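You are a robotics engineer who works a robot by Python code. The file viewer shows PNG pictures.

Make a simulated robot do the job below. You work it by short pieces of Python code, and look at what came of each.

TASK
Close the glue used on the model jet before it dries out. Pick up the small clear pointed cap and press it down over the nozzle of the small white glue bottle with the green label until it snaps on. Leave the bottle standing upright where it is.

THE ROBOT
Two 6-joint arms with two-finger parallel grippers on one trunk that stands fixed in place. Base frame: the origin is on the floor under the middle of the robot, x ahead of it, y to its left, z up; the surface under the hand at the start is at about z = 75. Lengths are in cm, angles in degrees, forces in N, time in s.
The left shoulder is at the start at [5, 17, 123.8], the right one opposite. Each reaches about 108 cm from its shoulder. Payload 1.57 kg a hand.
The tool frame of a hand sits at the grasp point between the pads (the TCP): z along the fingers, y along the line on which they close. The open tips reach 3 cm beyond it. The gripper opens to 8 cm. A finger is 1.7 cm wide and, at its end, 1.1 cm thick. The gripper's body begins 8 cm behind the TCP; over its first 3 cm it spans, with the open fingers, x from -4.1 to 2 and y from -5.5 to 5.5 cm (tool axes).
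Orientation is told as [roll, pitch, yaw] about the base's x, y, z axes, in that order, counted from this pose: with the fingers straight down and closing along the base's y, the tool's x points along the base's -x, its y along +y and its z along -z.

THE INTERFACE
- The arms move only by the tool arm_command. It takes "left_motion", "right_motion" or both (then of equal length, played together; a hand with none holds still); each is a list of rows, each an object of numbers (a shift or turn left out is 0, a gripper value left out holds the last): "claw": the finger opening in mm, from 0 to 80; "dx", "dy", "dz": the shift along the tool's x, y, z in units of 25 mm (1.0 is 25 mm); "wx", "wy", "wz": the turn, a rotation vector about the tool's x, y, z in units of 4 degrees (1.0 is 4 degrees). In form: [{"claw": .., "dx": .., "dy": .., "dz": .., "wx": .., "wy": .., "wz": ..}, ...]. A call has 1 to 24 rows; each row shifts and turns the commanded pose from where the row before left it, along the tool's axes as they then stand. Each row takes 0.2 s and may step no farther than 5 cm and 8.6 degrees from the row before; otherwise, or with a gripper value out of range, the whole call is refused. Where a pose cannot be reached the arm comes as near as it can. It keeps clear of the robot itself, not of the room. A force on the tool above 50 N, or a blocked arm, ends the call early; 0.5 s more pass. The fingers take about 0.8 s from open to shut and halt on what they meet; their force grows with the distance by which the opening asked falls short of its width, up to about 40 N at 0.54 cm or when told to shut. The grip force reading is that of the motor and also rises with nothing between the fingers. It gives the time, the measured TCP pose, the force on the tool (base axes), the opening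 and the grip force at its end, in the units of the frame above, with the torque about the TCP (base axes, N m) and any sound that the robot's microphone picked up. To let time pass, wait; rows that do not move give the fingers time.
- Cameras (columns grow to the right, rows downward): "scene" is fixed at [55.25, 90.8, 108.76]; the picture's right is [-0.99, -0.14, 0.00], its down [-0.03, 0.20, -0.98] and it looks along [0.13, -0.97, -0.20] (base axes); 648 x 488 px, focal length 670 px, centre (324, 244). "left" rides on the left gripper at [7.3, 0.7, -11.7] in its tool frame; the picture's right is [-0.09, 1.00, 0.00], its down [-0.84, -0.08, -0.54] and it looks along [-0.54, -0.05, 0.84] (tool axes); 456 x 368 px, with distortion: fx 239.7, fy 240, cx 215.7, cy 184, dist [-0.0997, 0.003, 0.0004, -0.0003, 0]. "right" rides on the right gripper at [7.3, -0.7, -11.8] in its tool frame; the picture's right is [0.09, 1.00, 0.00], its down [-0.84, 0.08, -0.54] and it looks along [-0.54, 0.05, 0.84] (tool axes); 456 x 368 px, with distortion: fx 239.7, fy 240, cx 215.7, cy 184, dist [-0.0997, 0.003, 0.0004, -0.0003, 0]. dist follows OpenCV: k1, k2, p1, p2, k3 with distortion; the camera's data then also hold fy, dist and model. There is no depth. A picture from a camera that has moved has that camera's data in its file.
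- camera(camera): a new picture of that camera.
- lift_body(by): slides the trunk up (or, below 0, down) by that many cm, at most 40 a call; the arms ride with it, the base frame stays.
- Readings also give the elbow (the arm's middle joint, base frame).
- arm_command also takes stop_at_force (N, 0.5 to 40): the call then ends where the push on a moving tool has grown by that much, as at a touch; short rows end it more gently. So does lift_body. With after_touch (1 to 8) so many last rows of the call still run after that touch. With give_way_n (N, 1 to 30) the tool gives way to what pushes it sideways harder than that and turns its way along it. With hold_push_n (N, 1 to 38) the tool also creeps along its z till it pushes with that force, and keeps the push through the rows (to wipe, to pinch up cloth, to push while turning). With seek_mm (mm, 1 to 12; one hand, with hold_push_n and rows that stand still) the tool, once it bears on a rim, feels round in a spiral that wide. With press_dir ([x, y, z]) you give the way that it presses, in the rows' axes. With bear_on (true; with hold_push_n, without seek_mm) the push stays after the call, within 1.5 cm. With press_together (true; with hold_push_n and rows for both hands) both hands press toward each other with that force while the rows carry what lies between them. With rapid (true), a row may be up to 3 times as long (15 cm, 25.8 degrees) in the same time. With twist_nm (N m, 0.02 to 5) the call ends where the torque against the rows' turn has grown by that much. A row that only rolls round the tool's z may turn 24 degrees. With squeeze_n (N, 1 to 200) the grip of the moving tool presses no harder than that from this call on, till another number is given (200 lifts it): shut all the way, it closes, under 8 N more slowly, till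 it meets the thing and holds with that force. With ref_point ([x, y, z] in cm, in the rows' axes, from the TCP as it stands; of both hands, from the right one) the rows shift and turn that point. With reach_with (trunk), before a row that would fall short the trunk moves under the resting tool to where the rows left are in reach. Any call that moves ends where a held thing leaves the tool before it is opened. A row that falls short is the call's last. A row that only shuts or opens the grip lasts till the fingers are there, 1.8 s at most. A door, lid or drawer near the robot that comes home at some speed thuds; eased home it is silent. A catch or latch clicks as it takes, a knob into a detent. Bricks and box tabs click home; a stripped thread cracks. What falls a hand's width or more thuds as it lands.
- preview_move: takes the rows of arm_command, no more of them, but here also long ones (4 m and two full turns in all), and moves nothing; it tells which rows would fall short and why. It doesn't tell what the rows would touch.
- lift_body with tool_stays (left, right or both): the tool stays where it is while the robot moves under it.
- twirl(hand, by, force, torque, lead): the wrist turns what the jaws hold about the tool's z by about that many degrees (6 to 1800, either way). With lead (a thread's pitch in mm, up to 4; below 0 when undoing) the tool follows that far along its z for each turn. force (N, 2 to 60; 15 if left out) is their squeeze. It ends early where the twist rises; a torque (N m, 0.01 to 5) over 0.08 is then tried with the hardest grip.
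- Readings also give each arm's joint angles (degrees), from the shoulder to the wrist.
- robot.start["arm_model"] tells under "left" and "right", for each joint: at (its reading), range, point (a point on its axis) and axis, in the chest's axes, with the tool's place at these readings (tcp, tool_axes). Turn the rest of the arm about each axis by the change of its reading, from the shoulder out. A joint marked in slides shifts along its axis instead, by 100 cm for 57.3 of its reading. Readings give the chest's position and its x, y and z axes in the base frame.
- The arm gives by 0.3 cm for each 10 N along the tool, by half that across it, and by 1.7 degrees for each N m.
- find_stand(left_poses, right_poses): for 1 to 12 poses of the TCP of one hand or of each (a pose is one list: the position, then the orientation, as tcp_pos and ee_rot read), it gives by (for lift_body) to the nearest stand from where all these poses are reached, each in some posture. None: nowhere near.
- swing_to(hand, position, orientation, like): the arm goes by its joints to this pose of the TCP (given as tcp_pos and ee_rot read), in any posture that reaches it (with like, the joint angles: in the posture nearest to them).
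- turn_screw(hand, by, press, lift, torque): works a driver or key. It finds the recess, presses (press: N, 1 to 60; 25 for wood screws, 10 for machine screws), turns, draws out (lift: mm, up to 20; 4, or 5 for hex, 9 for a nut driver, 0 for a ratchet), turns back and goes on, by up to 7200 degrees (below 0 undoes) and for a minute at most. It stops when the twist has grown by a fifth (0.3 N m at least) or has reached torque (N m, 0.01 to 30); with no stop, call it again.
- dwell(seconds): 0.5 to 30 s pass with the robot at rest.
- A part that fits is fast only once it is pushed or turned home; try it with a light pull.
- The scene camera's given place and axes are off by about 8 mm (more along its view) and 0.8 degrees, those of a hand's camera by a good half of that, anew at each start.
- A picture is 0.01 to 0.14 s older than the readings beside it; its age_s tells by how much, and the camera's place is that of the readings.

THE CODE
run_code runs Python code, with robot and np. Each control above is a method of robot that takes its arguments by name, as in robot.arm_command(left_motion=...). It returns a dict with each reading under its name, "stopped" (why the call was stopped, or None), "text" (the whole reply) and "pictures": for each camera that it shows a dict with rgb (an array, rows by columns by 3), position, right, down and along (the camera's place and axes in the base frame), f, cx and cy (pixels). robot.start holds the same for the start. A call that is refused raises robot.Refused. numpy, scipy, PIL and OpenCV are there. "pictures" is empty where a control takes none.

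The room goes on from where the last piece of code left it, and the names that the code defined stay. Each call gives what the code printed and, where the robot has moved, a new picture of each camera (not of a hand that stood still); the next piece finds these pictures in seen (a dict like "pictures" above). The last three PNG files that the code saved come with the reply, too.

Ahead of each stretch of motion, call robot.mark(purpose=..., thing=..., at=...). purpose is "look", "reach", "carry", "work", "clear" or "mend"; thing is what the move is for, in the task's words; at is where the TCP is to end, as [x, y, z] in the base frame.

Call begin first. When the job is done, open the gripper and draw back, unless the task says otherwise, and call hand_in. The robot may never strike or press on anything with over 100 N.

Request:
begin()

```text
The code runs in /workdir/runs/start0.
time: 0.0
left_tcp_pos: [79.33, 16.97, 101.57]
left_ee_rot: [0.0, 0.1, 0.1]
left_ft_force: [-0.3, -0.1, 0.1]
left_torque: [0.01, 0.0, 0.0]
left_grip_width: 7.99
left_grip_force: 0.2
left_joint angles: [0.0, 0.0, 9.3, 10.3, 0.0, -90.0, 0.0]
left_elbow: [69.3, 17.38, 123.55]
right_tcp_pos: [63.39, -6.33, 101.43]
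right_ee_rot: [0.0, -0.1, 0.0]
right_ft_force: [-0.4, 0.2, 0.2]
right_torque: [0.0, 0.01, -0.02]
right_grip_width: 8.01
right_grip_force: 0.1
right_joint angles: [-10.2, 0.0, 5.5, 5.5, 0.0, -89.9, 10.2]
right_elbow: [53.66, -8.29, 123.9]
trunk travel left (down, up): [-74.3, 22.7]
chest position: [0.18, 0.07, 123.73]
chest axes: [[1.0, -0.0002, -0.0015], [0.0002, 1.0, -0.0002], [0.0015, 0.0002, 1.0]]
at 0 s; pictures: scene, right, left
```

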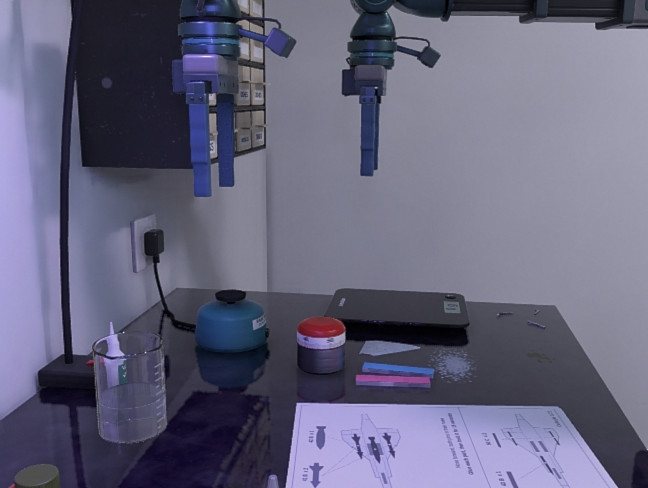

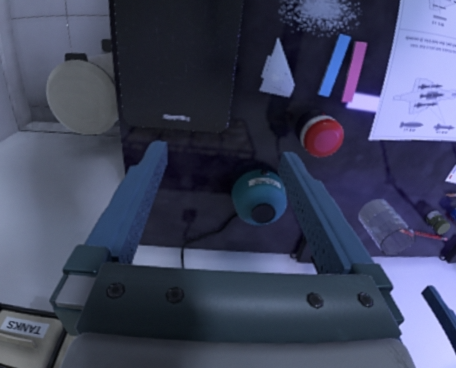

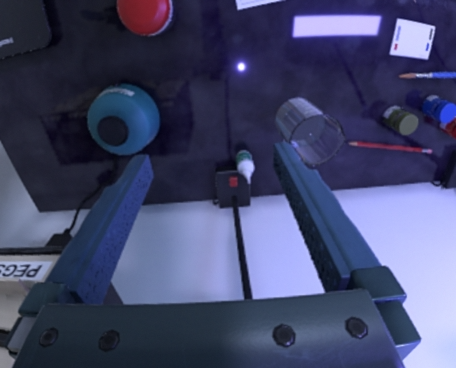

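```python
from PIL import Image
import cv2, json
S=robot.start
print(S.keys())
for k,p in S['pictures'].items():
    print(k,{a:(b if a!='rgb' else b.shape) for a,b in p.items()})
    Image.fromarray(p['rgb']).resize((p['rgb'].shape[1]*3,p['rgb'].shape[0]*3),Image.LANCZOS).save(f'{k}0.png')
print(S['arm_model'])
```

```text
dict_keys(['stopped', 'text', 'time', 'left_tcp_pos', 'left_ee_rot', 'left_ft_force', 'left_torque', 'left_grip_width', 'left_grip_force', 'left_joint angles', 'left_elbow', 'right_tcp_pos', 'right_ee_rot', 'right_ft_force', 'right_torque', 'right_grip_width', 'right_grip_force', 'right_joint angles', 'right_elbow', 'trunk travel left (down, up)', 'chest position', 'chest axes', 'pictures', 'arm_model'])
scene {'position': array([ 55.25,  90.8 , 108.76]), 'right': array([-0.9907, -0.1361,  0.    ]), 'down': array([-0.027 ,  0.1965, -0.9801]), 'along': array([ 0.1334, -0.971 , -0.1983]), 'f': 670.4, 'cx': 324.0, 'cy': 244.0, 'age_s': 0.09, 'rgb': (488, 648, 3)}
right {'position': array([ 56.15,  -7.16, 113.48]), 'right': array([-9.250e-02,  9.957e-01, -3.000e-04]), 'down': array([0.8361, 0.0779, 0.543 ]), 'along': array([ 0.5407,  0.0501, -0.8396]), 'f': 239.7, 'cx': 215.7, 'cy': 184.0, 'fy': 240.0, 'dist': array([-0.0997,  0.003 ,  0.0004, -0.0003,  0.    ]), 'model': 'radial', 'age_s': 0.055, 'rgb': (368, 456, 3)}
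left {'position': array([ 72.12,  17.54, 113.42]), 'right': array([9.190e-02, 9.957e-01, 1.000e-04]), 'down': array([ 0.8374, -0.0774,  0.5411]), 'along': array([ 0.5388, -0.0496, -0.841 ]), 'f': 239.7, 'cx': 215.7, 'cy': 184.0, 'fy': 240.0, 'dist': array([-0.0997,  0.003 ,  0.0004, -0.0003,  0.    ]), 'model': 'radial', 'age_s': 0.041, 'rgb': (368, 456, 3)}
{'left': {'at': [0.0, 0.0, 9.31, 10.28, 0.0, -89.96, -0.01], 'range': [[-107.0, 107.0], [0.0, 0.0], [0.0, 14.0], [0.0, 14.0], [-164.0, 164.0], [-115.0, 115.0], [-172.0, 172.0]], 'point': [[4.83, 16.98, -10.92], [4.81, 16.98, 0.08], [49.06, 16.98, 0.15], [68.99, 16.98, 0.18], [68.99, 16.98, 0.18], [78.99, 16.98, 0.2], [79.01, 16.98, -6.3]], 'axis': [[-0.0015, -0.0002, 1.0], [0.0, 0.0, 0.0], [1.0, 0.0, 0.0016], [1.0, 0.0, 0.0016], [-1.0, 0.0, -0.0016], [0.0, -1.0, -0.0001], [-0.0022, -0.0001, 1.0]], 'slides': [False, False, True, True, False, False, False], 'tcp': [79.04, 16.98, -21.8], 'tool_axes': [[-1.0, 0.0001, -0.0022], [0.0001, 1.0, 0.0001], [0.0022, 0.0001, -1.0]]}, 'right': {'at': [-10.23, 0.01, 5.5, 5.5, 0.01, -89.85, 10.23], 'range': [[-107.0, 107.0], [0.0, 0.0], [0.0, 14.0], [0.0, 14.0], [-164.0, 164.0], [-115.0, 115.0], [-172.0, 172.0]], 'point': [[4.83, -17.02, -10.92], [4.81, -17.02, 0.08], [41.8, -10.34, 0.14], [53.21, -8.28, 0.15], [53.21, -8.28, 0.15], [63.05, -6.51, 0.17], [63.08, -6.5, -6.33]], 'axis': [[0.0015, 0.0002, -1.0], [0.0, 0.0, 0.0], [0.9841, 0.1777, 0.0016], [0.9841, 0.1777, 0.0016], [0.9841, 0.1777, 0.0016], [0.1776, -0.9841, 0.0], [0.004, 0.0007, -1.0]], 'slides': [False, False, True, True, False, False, False], 'tcp': [63.14, -6.49, -21.83], 'tool_axes': [[-1.0, -0.0001, -0.004], [-0.0001, 1.0, 0.0007], [0.004, 0.0007, -1.0]]}}
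at 0 s; pictures: scene0.png, right0.png, left0.png
```

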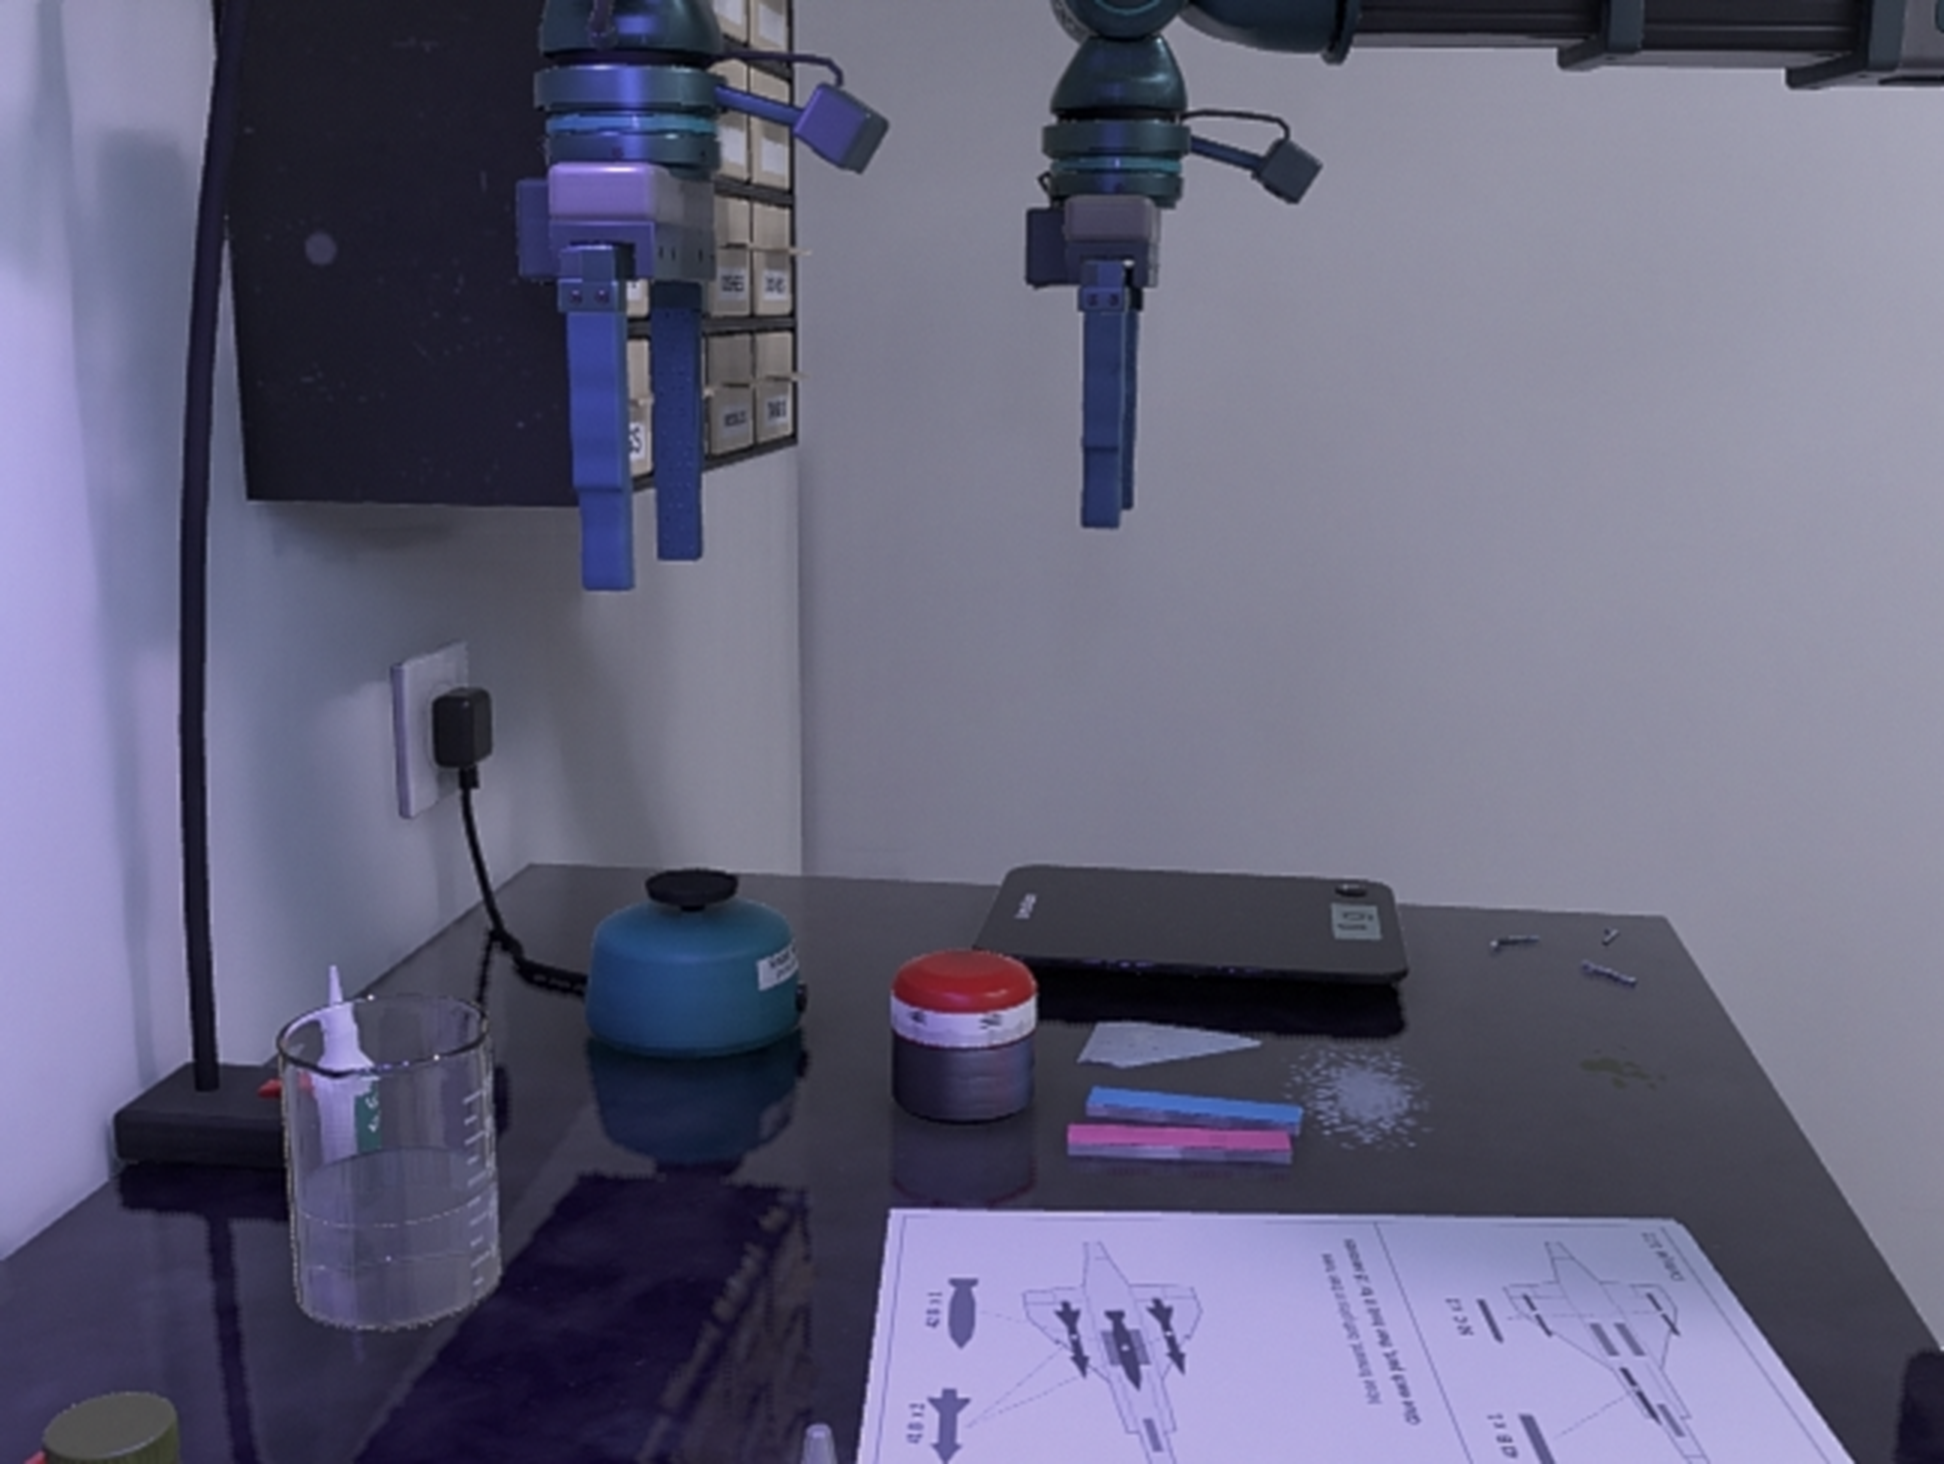

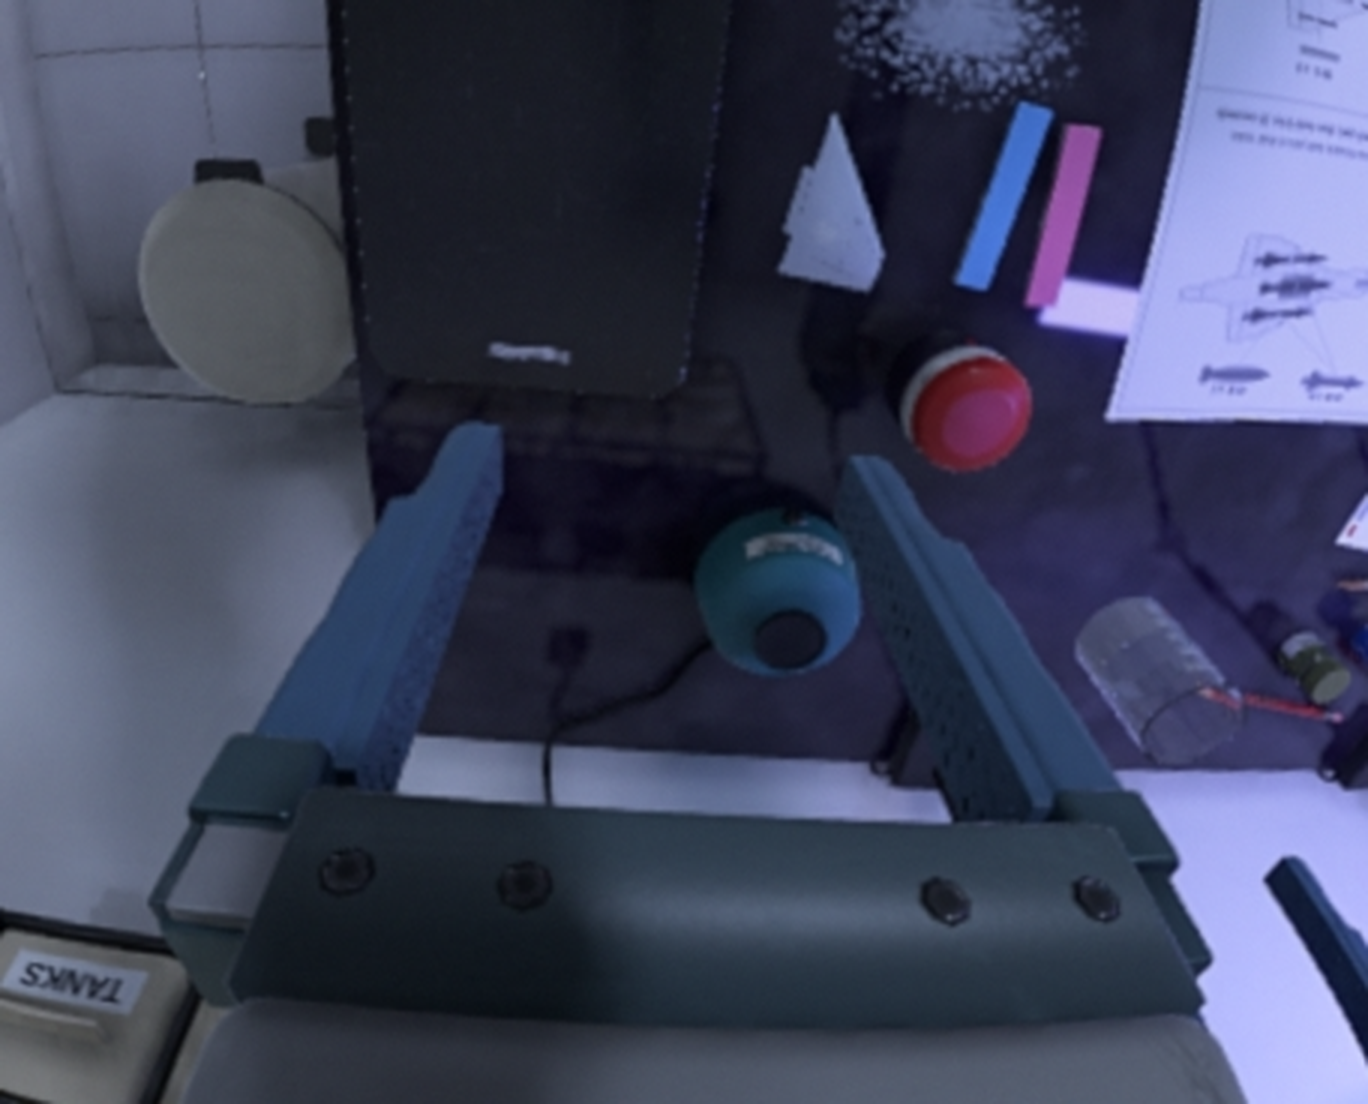

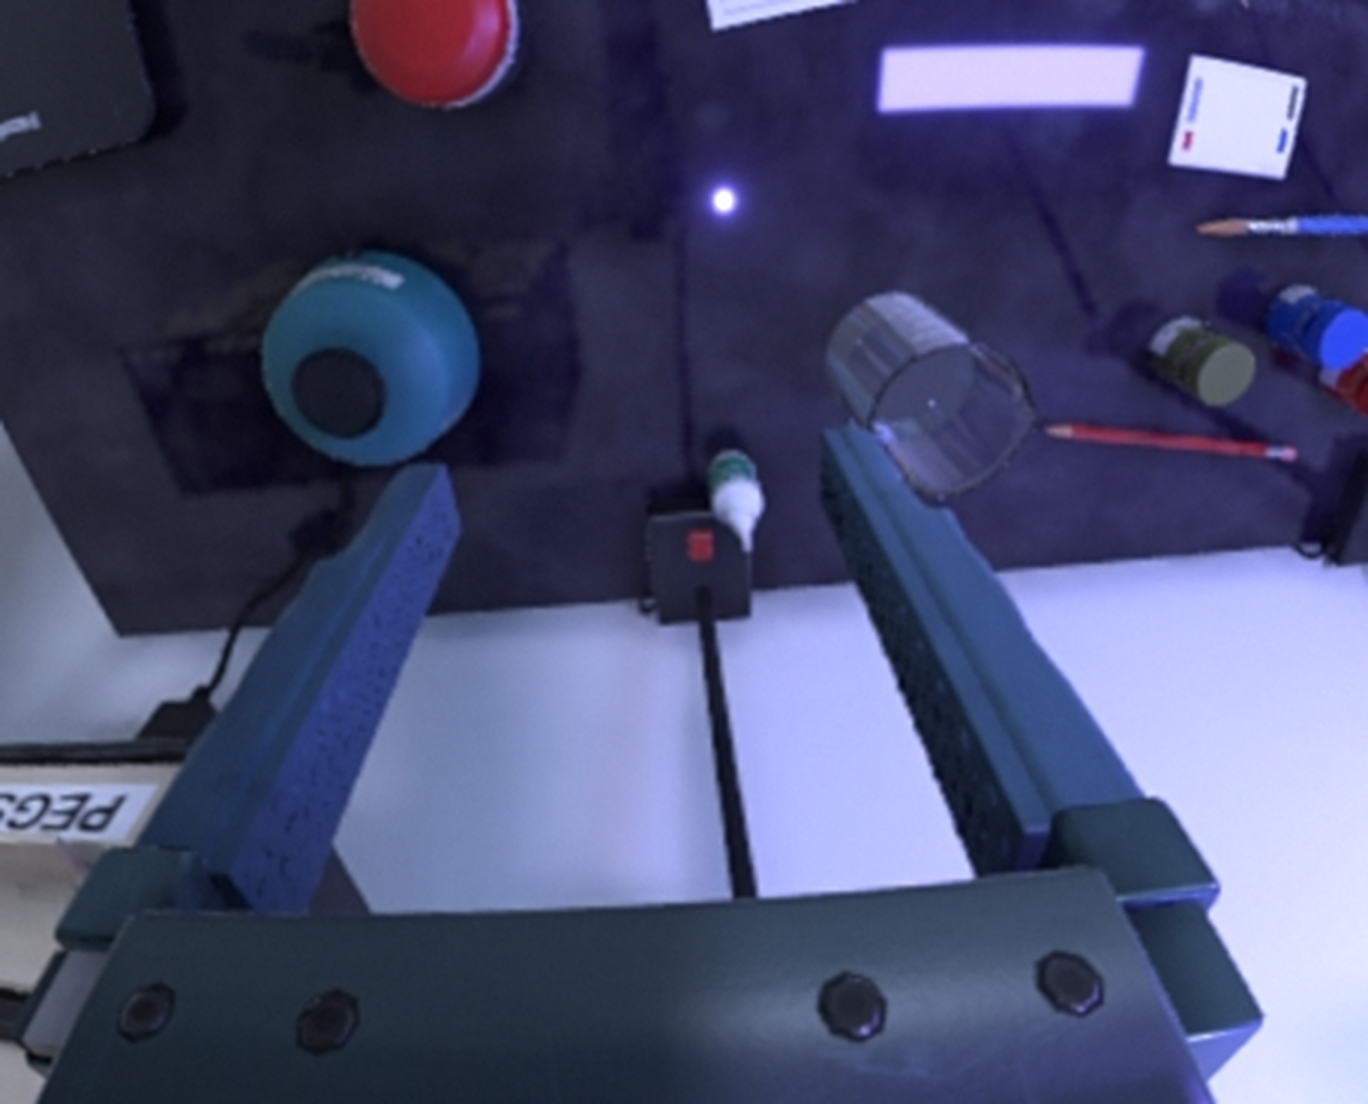

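```python
from scipy.spatial.transform import Rotation as Rot
np.set_printoptions(precision=3,suppress=True)
def ray(p,u,v):
    if 'dist' in p:
        K=np.array([[p['f'],0,p['cx']],[0,p['fy'],p['cy']],[0,0,1.]])
        x,y=cv2.undistortPointsIter(np.array([[[u,v]]],float),K,np.array(p['dist']),None,None,(3,100,1e-9))[0,0]
    else:
        x,y=(u-p['cx'])/p['f'],(v-p['cy'])/p['f']
    d=p['along']+x*p['right']+y*p['down']
    return np.array(p['position'],float),d/np.linalg.norm(d)
def proj(p,X):
    X=np.array(X,float)-p['position']
    c=np.array([X@p['right'],X@p['down'],X@p['along']]).T
    K=np.array([[p['f'],0,p['cx']],[0,p.get('fy',p['f']),p['cy']],[0,0,1.]])
    return cv2.projectPoints(c.reshape(-1,3).copy(),np.zeros(3),np.zeros(3),K,np.array(p.get('dist',np.zeros(5)),float))[0].squeeze()
def onz(p,u,v,z):
    o,d=ray(p,u,v); return o+d*(z-o[2])/d[2]
def tri(rs):
    A=np.zeros((3,3));b=np.zeros(3)
    for o,d in rs:
        M=np.eye(3)-np.outer(d,d);A+=M;b+=M@o
    X=np.linalg.solve(A,b)
    return X,[np.linalg.norm(np.cross(X-o,d)) for o,d in rs]
def crop(p,box,s,name,gain=1.0,gamma=1.0):
    a=p['rgb'] if isinstance(p,dict) else p
    a=(np.clip((a.astype(float)/255*gain),0,1)**gamma*255).astype(np.uint8)
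    im=Image.fromarray(a).crop(box); im=im.resize((im.width*s,im.height*s),Image.BICUBIC); im.save(name)
def avg(cam,n=6):
    ps=[robot.camera(camera=cam)['pictures'][cam] for _ in range(n)]
    p=dict(ps[-1]); p['rgb']=np.mean([q['rgb'].astype(float) for q in ps],0); return p
P=S['pictures']
print('tip',tri([ray(P['scene'],111,321.5),ray(P['left'],249,183.5)]))
print('base',onz(P['left'],244,157,75), onz(P['scene'],117,386,75))
for z in (77,78,79): print('cap',onz(P['scene'],272.5,475.5,z))
print('paper corner',tri([ray(P['scene'],296.5,402.7),ray(P['left'],237.5,9.5),ray(P['right'],369,139.5)]))
sc0=avg('scene'); l0=avg('left'); r0=avg('right')
crop(sc0,(240,448,310,488),14,'a.png')
crop(sc0,(80,310,170,400),10,'b.png')
crop(l0,(330,0,456,60),10,'c.png',gamma=0.7)
```

```text
tip (array([90.276, 20.448, 84.765]), [np.float64(0.4737157059462837), np.float64(0.4737157059462728)])
base [91.508 20.821 75.   ] [91.312 16.996 75.   ]
cap [67.095 37.978 77.   ]
cap [66.722 39.641 78.   ]
cap [66.349 41.304 79.   ]
paper corner (array([68.612, 20.703, 75.917]), [np.float64(0.5650673839297151), np.float64(0.518066186248669), np.float64(0.1027132420539119)])
at 0 s; pictures: a.png, b.png, c.png
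```

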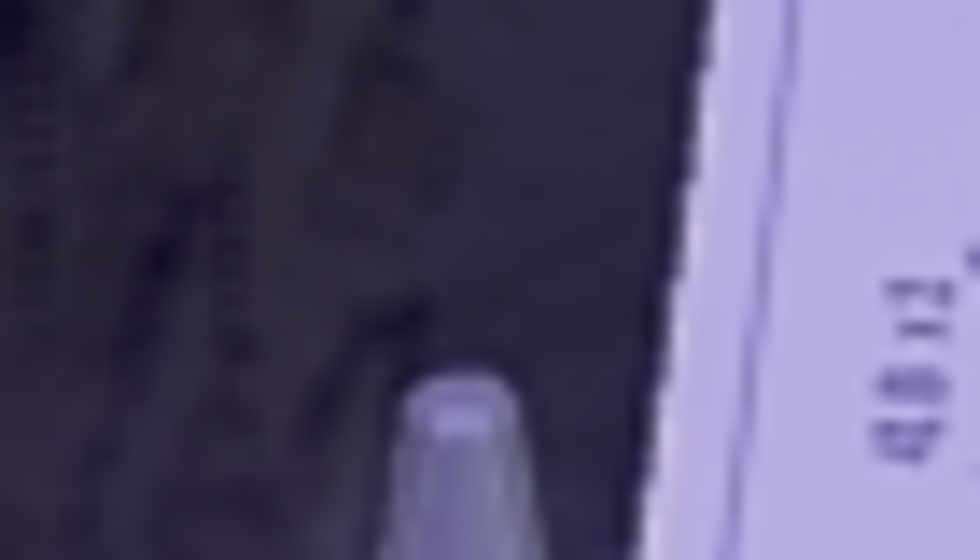

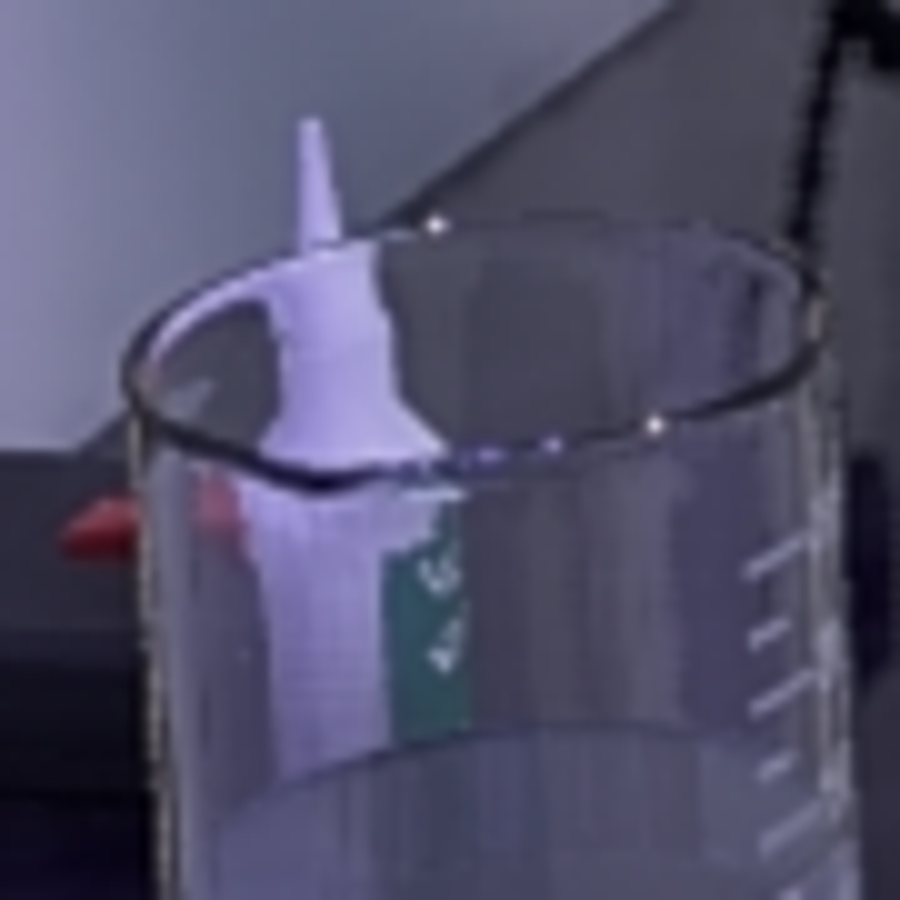

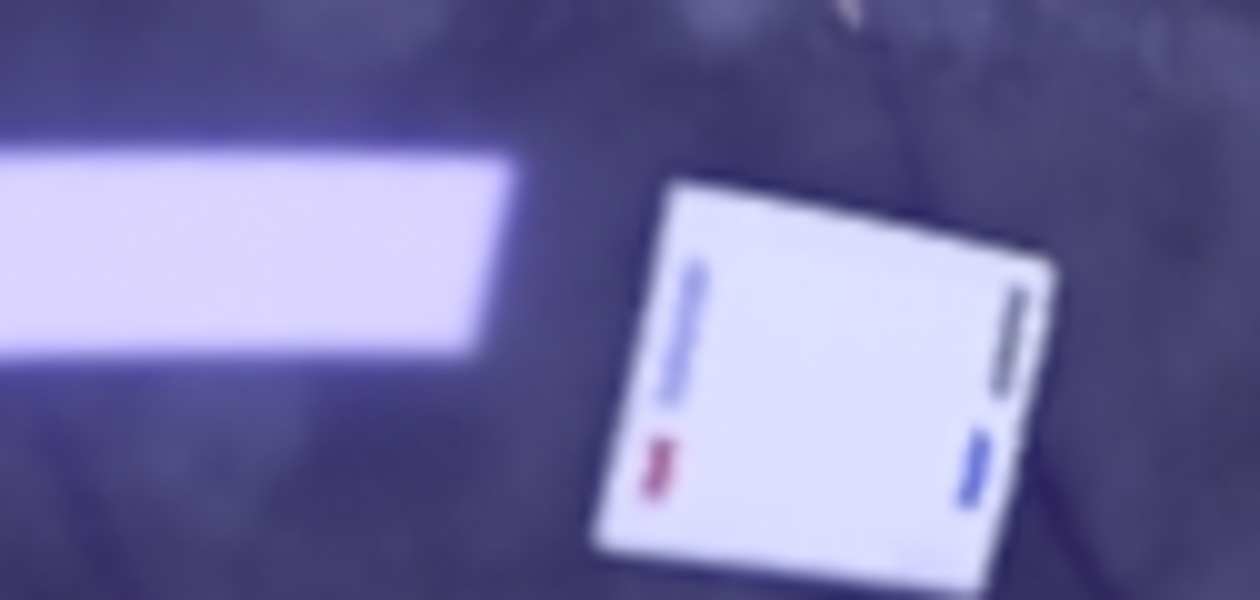

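```python
def ony(p,u,v,y):
    o,d=ray(p,u,v); return o+d*(y-o[1])/d[1]
print('stem base',tri([ray(P['scene'],68.5,362),ray(P['left'],234.7,197)]))
for uv in [(68.5,362),(65,250),(64.5,200),(67,120),(71,60),(77,0)]: print(ony(P['scene'],*uv,19.5))
print('beaker top',tri([ray(P['scene'],128,344),ray(P['left'],317,140)]))
print('scale corner',tri([ray(P['scene'],326,316),ray(P['right'],227,129),ray(P['left'],49,43)]))
print('scale',onz(P['right'],243,0,77.5),onz(P['right'],122,122,77.5),onz(P['scene'],469,323,77.5))
print('red top',tri([ray(P['scene'],321,322),ray(P['right'],325,139)]))
print('blue top',tri([ray(P['scene'],230.5,295),ray(P['right'],263,213),ray(P['left'],112.5,131)]))
print('cabinet', ony(P['scene'],82,166,0),ony(P['scene'],195,168,0))
print(robot.preview_move(left_motion=[dict(dx=13/2.5,dy=23/2.5,dz=14/2.5)])['text'])
print(robot.preview_move(left_motion=[dict(dx=13/2.5,dy=23/2.5,dz=0)])['text'])
print(robot.preview_move(left_motion=[dict(dz=1)])['text'])
print(robot.preview_move(left_motion=[dict(dz=5)],right_motion=[dict(dz=5)])['text'])
print(robot.find_stand(left_poses=[[66.5,40,78.5,0,0,0]])['text'])
```

```text
stem base (array([96.97, 18.53, 78.66]), [np.float64(0.3975990448286026), np.float64(0.3975990448286016)])
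[96.055 19.5   78.87 ]
[95.378 19.5   92.653]
[94.962 19.5   98.502]
[ 93.93  19.5  107.49]
[ 92.943  19.5   113.938]
[ 91.766  19.5   120.142]
beaker top (array([84.257, 29.153, 85.362]), [np.float64(0.38344168492364283), np.float64(0.38344168492361996)])
scale corner (array([68.858, -4.632, 78.337]), [np.float64(0.7978567813643767), np.float64(0.40928881334840445), np.float64(1.0188548700775695)])
scale [51.706 -4.142 77.5  ] [ 69.201 -20.655  77.5  ] [46.876 -6.556 77.5  ]
red top (array([67.064,  9.472, 82.043]), [np.float64(0.2687024111969088), np.float64(0.26870241119690674)])
blue top (array([81.018,  2.858, 83.168]), [np.float64(0.4587667509564693), np.float64(0.35172436221838976), np.float64(0.7546416438267876)])
cabinet [102.745   0.    100.661] [ 85.961   0.    100.574]
left hand would fall short: row 1 (row 1: the arm can't take that pose from this posture; short by 29.6 cm and 0.0 degrees; no clear posture reaches the last pose from here; with reach_with the robot looks for a place from which the rows are in reach)
every row is in reach
left hand would fall short: row 1 (row 1: the arm can't take that pose from this posture; short by 2.5 cm and 0.0 degrees; no clear posture reaches the last pose from here; with reach_with the robot looks for a place from which the rows are in reach)
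left hand would fall short: row 1 (row 1: the arm can't take that pose from this posture; short by 12.5 cm and 0.0 degrees; no clear posture reaches the last pose from here; with reach_with the robot looks for a place from which the rows are in reach)
right hand would fall short: row 1 (row 1: the arm can't take that pose from this posture; short by 12.5 cm and 0.0 degrees; no clear posture reaches the last pose from here; with reach_with the robot looks for a place from which the rows are in reach)
by: None
at 0 s; pictures: scene
```

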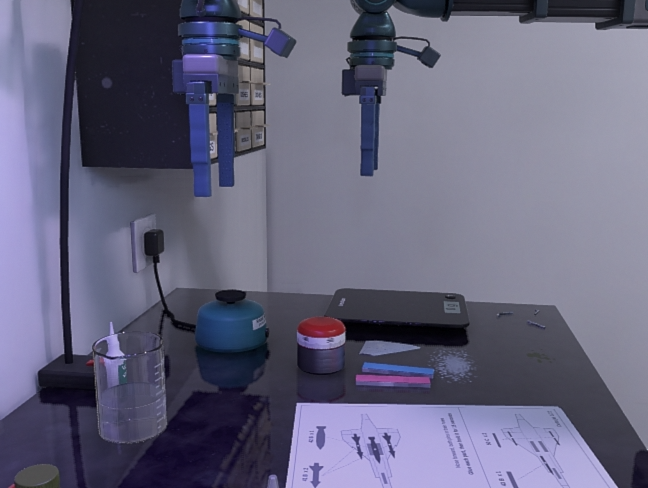

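```python
X,e=tri([ray(P['left'],293,37),ray(P['right'],346.5,107)]); print('bar lamp corner',X[0],X[1],150-X[2],e)
print('cabinet corner',tri([ray(P['scene'],200,167),ray(P['left'],100,246)]))
R0=np.diag([-1.,1,-1])
def Rof(rpy): return Rot.from_euler('xyz',rpy,degrees=True).as_matrix()@R0
st=dict(S)
def upd(r):
    global st
    st={**st,**r}
    return r
def pose(h): return np.array(st[h+'_tcp_pos'],float),Rof(st[h+'_ee_rot'])
def rows_to(h,xy,rpy,n,claw=None):
    p0,Ra=pose(h); Rb=Rof(rpy) if rpy is not None else Ra
    w0=p0-22*Ra[:,2]
    w1=np.array([xy[0],xy[1],0])-22*Rb[:,2]; w1[2]=w0[2]
    rv=Rot.from_matrix(Ra.T@Rb).as_rotvec()
    out=[];pp,Rp=p0,Ra; c0=st[h+'_grip_width']*10
    for i in range(1,n+1):
        s=0.5-0.5*np.cos(np.pi*i/n)
        R=Ra@Rot.from_rotvec(rv*s).as_matrix(); p=w0+(w1-w0)*s+22*R[:,2]
        d=Rp.T@(p-pp)/2.5; w=np.degrees(Rot.from_matrix(Rp.T@R).as_rotvec())/4
        row=dict(dx=d[0],dy=d[1],dz=d[2],wx=w[0],wy=w[1],wz=w[2])
        if claw is not None: row['claw']=float(np.clip(c0+(claw-c0)*s,0,80))
        out.append({k:float(v) for k,v in row.items()});pp,Rp=p,R
    return out,pp
print(Rof([0,-20,0]))
L,pl=rows_to('left',(65.8,40),[0,-20,0],12,claw=40)
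Rr,pr=rows_to('right',(64.2,-9.4),[0,-50,0],12)
print(pl,pr)
print(robot.preview_move(left_motion=L,right_motion=Rr)['text'])
```

```text
bar lamp corner 73.80344641872694 42.118954498702976 121.96433149019062 [np.float64(0.40065933456337505), np.float64(0.4006593345633757)]
cabinet corner (array([ 83.029,   8.373, 101.876]), [np.float64(0.6836548148878546), np.float64(0.6836548148878789)])
[[-0.94   0.     0.342]
 [ 0.     1.     0.   ]
 [-0.342  0.    -0.94 ]]
[ 65.8    40.    102.897] [ 64.2    -9.4   109.289]
every row is in reach
at 0 s; pictures: scene
```

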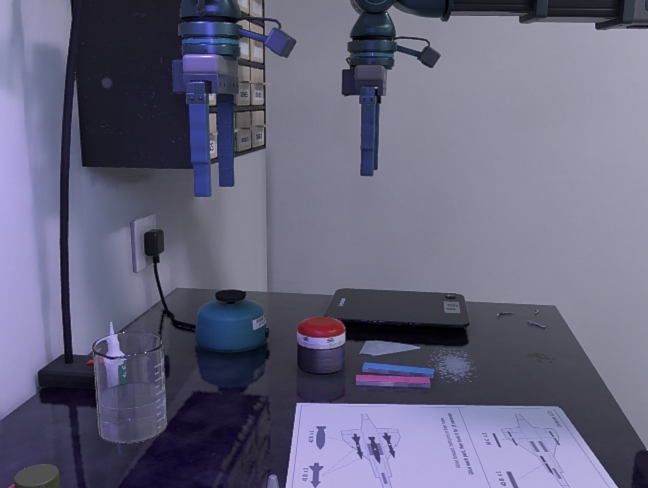

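```python
robot.mark(purpose='reach',thing='small clear pointed cap',at=[65.8,40,90.9])
r=upd(robot.lift_body(by=-12)); print(r['text'])
l1=avg('left'); sc1=avg('scene'); r1=avg('right'); st1=dict(st)
crop(l1,(0,0,456,368),3,'a.png')
```

```text
time: 1.9
left_tcp_pos: [79.38, 17.25, 89.58]
left_ee_rot: [0.0, 0.1, 0.1]
left_ft_force: [0.1, 0.3, -0.5]
left_torque: [-0.01, 0.01, -0.04]
left_grip_width: 7.99
left_grip_force: 0.1
left_joint angles: [0.0, 0.0, 9.3, 10.3, 0.0, -90.0, 0.0]
left_elbow: [69.39, 16.84, 111.94]
right_tcp_pos: [63.47, -6.54, 89.71]
right_ee_rot: [0.0, 0.0, 0.0]
right_ft_force: [1.0, 0.1, 0.1]
right_torque: [0.01, -0.03, 0.0]
right_grip_width: 8.01
right_grip_force: 0.0
right_joint angles: [-10.2, 0.0, 5.5, 5.5, 0.0, -89.9, 10.2]
right_elbow: [53.37, -8.35, 111.78]
trunk travel left (down, up): [-62.3, 34.7]
chest position: [0.2, 0.04, 111.71]
chest axes: [[1.0, 0.0, -0.0014], [0.0, 1.0, -0.0002], [0.0014, 0.0002, 1.0]]
at 2 s; pictures: scene, right, left, a.png
```

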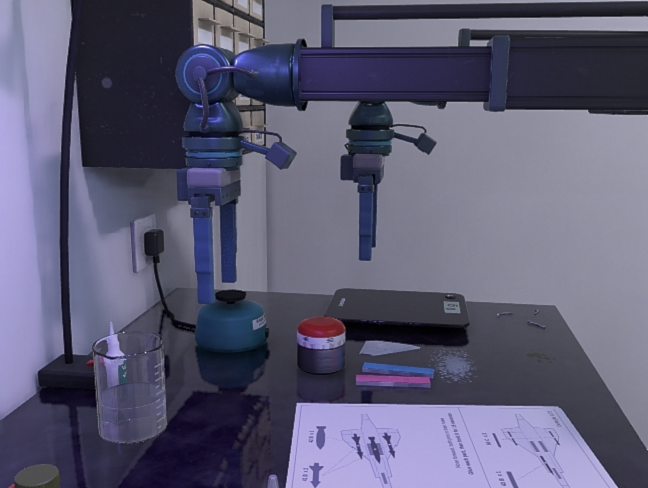

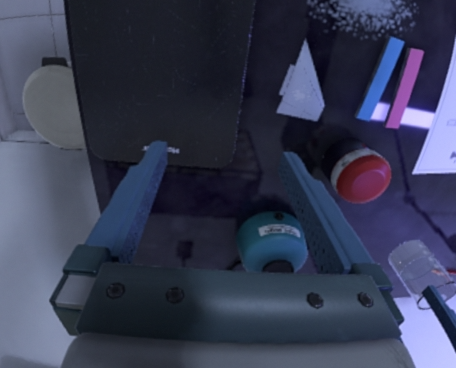

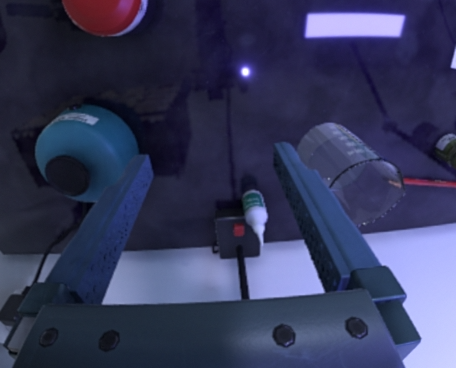

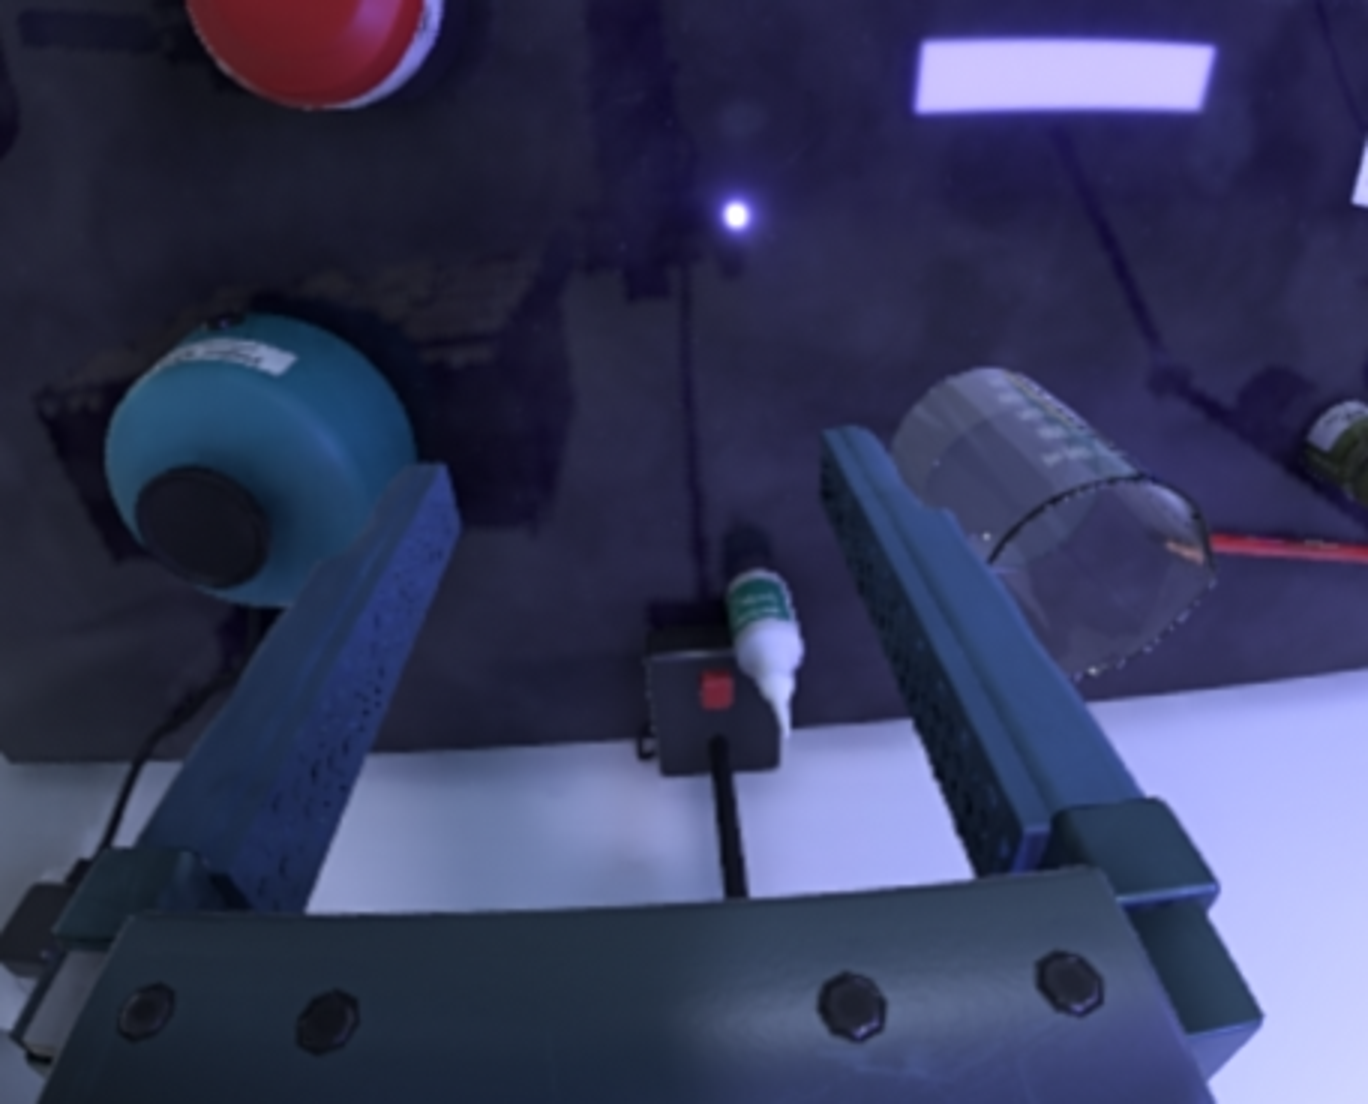

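```python
print(st['left_joint angles'], l1['position'], l0['position'])
L,pl=rows_to('left',(65.8,40),[0,-20,0],12,claw=36)
Rr,pr=rows_to('right',(64.2,-9.4),[0,-50,0],12)
pv=robot.preview_move(left_motion=L,right_motion=Rr)['text']; print(pv)
assert 'every row' in pv
r=upd(robot.arm_command(left_motion=L,right_motion=Rr)); print(r['text'])
l2=avg('left'); sc2=avg('scene'); st2=dict(st)
crop(l2,(0,0,456,368),3,'a.png')
```

```text
[0.0, 0.0, 9.3, 10.3, 0.0, -90.0, 0.0] [ 72.06  17.63 101.4 ] [ 72.12  17.54 113.42]
every row is in reach
time: 5.3
left_tcp_pos: [65.75, 39.61, 91.1]
left_ee_rot: [0.0, -20.1, -0.2]
left_ft_force: [-0.2, 0.2, -0.3]
left_torque: [-0.02, -0.01, 0.02]
left_grip_width: 3.58
left_grip_force: 0.0
left_joint angles: [23.3, 0.0, 4.6, 5.5, 8.4, -71.7, -25.0]
left_elbow: [49.15, 36.06, 112.07]
right_tcp_pos: [64.15, -9.32, 97.5]
right_ee_rot: [0.3, -50.0, -0.1]
right_ft_force: [-0.1, -1.0, 0.0]
right_torque: [0.0, -0.01, 0.0]
right_grip_width: 8.01
right_grip_force: 0.0
right_joint angles: [-10.2, 0.0, 0.8, 0.8, -11.7, -41.0, 15.6]
right_elbow: [37.14, -11.23, 111.59]
left joints allow a turn about the tool's z of: [140.0, -190.0]
right joints allow a turn about the tool's z of: [150.0, -180.0]
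trunk travel left (down, up): [-62.3, 34.7]
chest position: [0.15, 0.07, 111.74]
chest axes: [[1.0, 0.0, -0.001], [0.0, 1.0, -0.0005], [0.001, 0.0005, 1.0]]
at 5 s; pictures: scene, right, left, a.png
```

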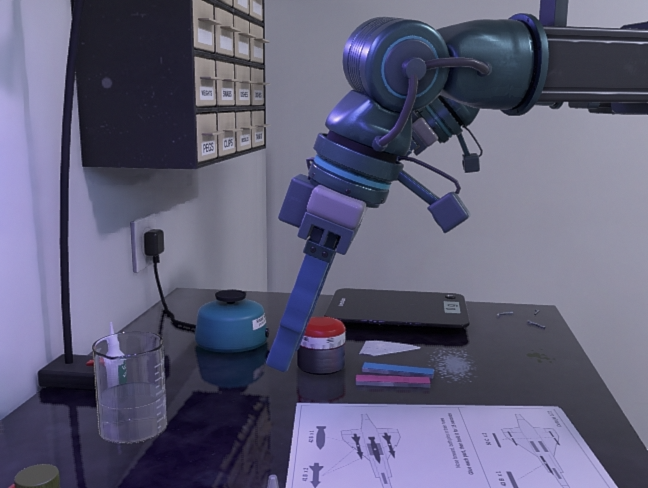

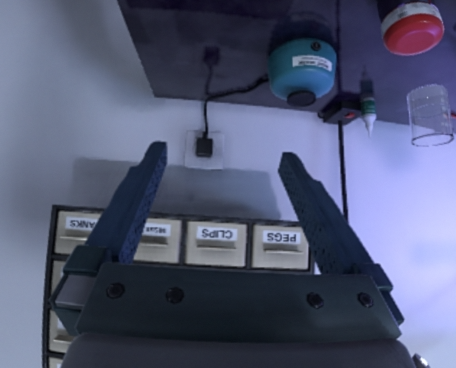

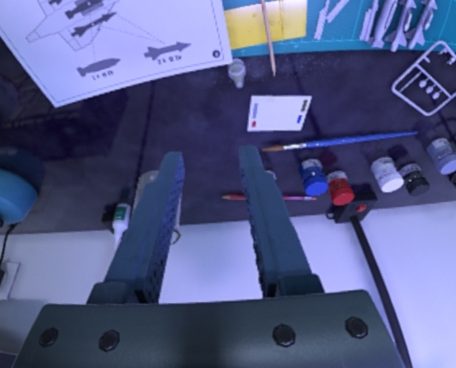

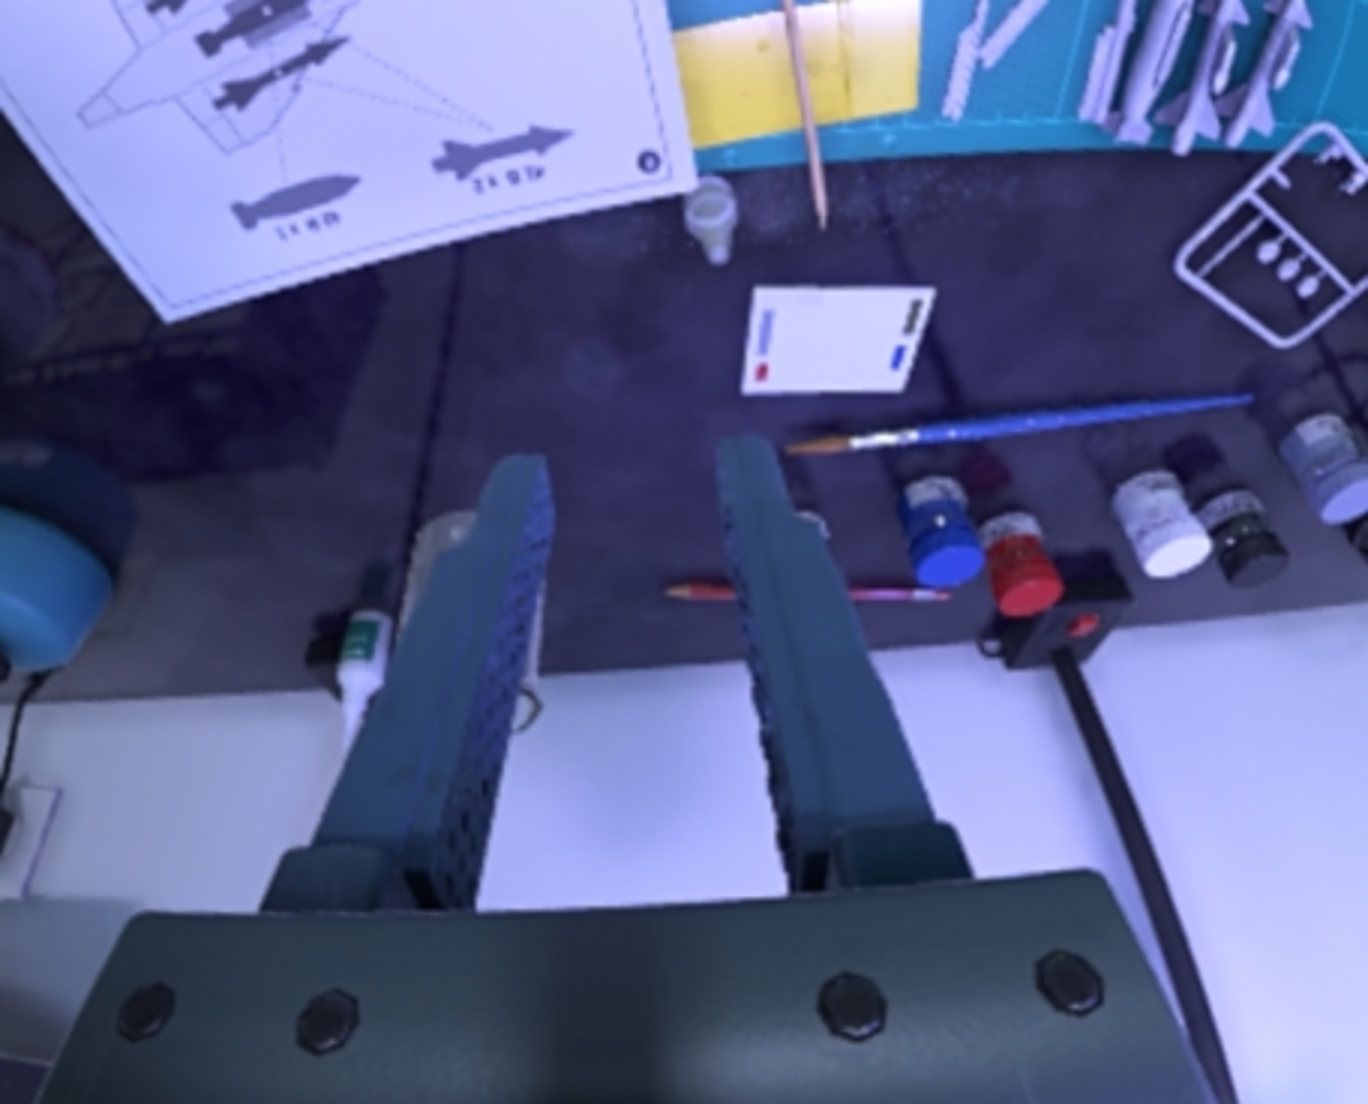

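```python
r2=avg('right')
crop(l2,(215,48,265,98),20,'a.png')
crop(sc2,(250,290,330,380),10,'b.png')
print('cap tip',tri([ray(sc0,272.5,476.5),ray(l2,239,84.5)]))
for z in (74.5,75,75.5): print('base',onz(l2,236.3,66,z))
for z in (78,78.5,79): print('tip',onz(l2,239,84.5,z))
# card corners: l0 vs l2
c0=[(396.2,17.6),(435.3,25.8),(427.7,59.3),(388.8,54.2)]
c2=[(251.2,95.3),(311.2,95.5),(300.7,130.2),(246.8,131)]
for a,b in zip(c0,c2): print(tri([ray(l0,*a),ray(l2,*b)]))
print('paper',tri([ray(l0,237.5,9.5),ray(l2,55.5,107)]))
print('pencil tip',tri([ray(l0,346,143),ray(l2,221,197)]))
print('nozzle',tri([ray(l0,249,183.5),ray(l1,261.5,246.5),ray(r2,369.3,135.5),ray(sc0,110.5,321.5)]))
print('nozzle',tri([ray(l0,249,183.5),ray(l1,261.5,246.5)]))
print({k:v for k,v in l2.items() if k!='rgb'})
```

```text
cap tip (array([66.313, 42.245, 79.591]), [np.float64(0.20663313639060693), np.float64(0.20663313639061662)])
base [67.307 42.415 74.5  ]
base [67.06  42.378 75.   ]
base [66.813 42.342 75.5  ]
tip [67.479 42.363 78.   ]
tip [67.187 42.321 78.5  ]
tip [66.896 42.28  79.   ]
(array([70.554, 43.927, 75.238]), [np.float64(0.037442094961605), np.float64(0.037442094961591385)])
(array([71.144, 50.969, 75.432]), [np.float64(0.05287039941113286), np.float64(0.05287039941112441)])
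(array([76.305, 50.606, 75.434]), [np.float64(0.025869481051821495), np.float64(0.02586948105182709)])
(array([75.712, 43.456, 75.384]), [np.float64(0.0007721498484592893), np.float64(0.0007721498484739662)])
paper (array([69.043, 20.759, 75.198]), [np.float64(0.038687698586576585), np.float64(0.03868769858655991)])
pencil tip (array([90.106, 38.914, 75.481]), [np.float64(0.10876754248248016), np.float64(0.10876754248247228)])
nozzle (array([90.545, 20.383, 84.111]), [np.float64(0.6367174518134209), np.float64(0.5027127555008204), np.float64(1.0489190935521697), np.float64(0.6244401110625709)])
nozzle (array([91.292, 20.655, 84.056]), [np.float64(0.00516201767339833), np.float64(0.00516201767339836)])
{'position': array([54.95, 40.59, 99.49]), 'right': array([0.093, 0.995, 0.031]), 'down': array([ 0.602, -0.081,  0.794]), 'along': array([ 0.793, -0.055, -0.607]), 'f': 239.7, 'cx': 215.7, 'cy': 184.0, 'fy': 240.0, 'dist': array([-0.1  ,  0.003,  0.   , -0.   ,  0.   ]), 'model': 'radial', 'age_s': 0.052}
at 5 s; pictures: a.png, b.png
```

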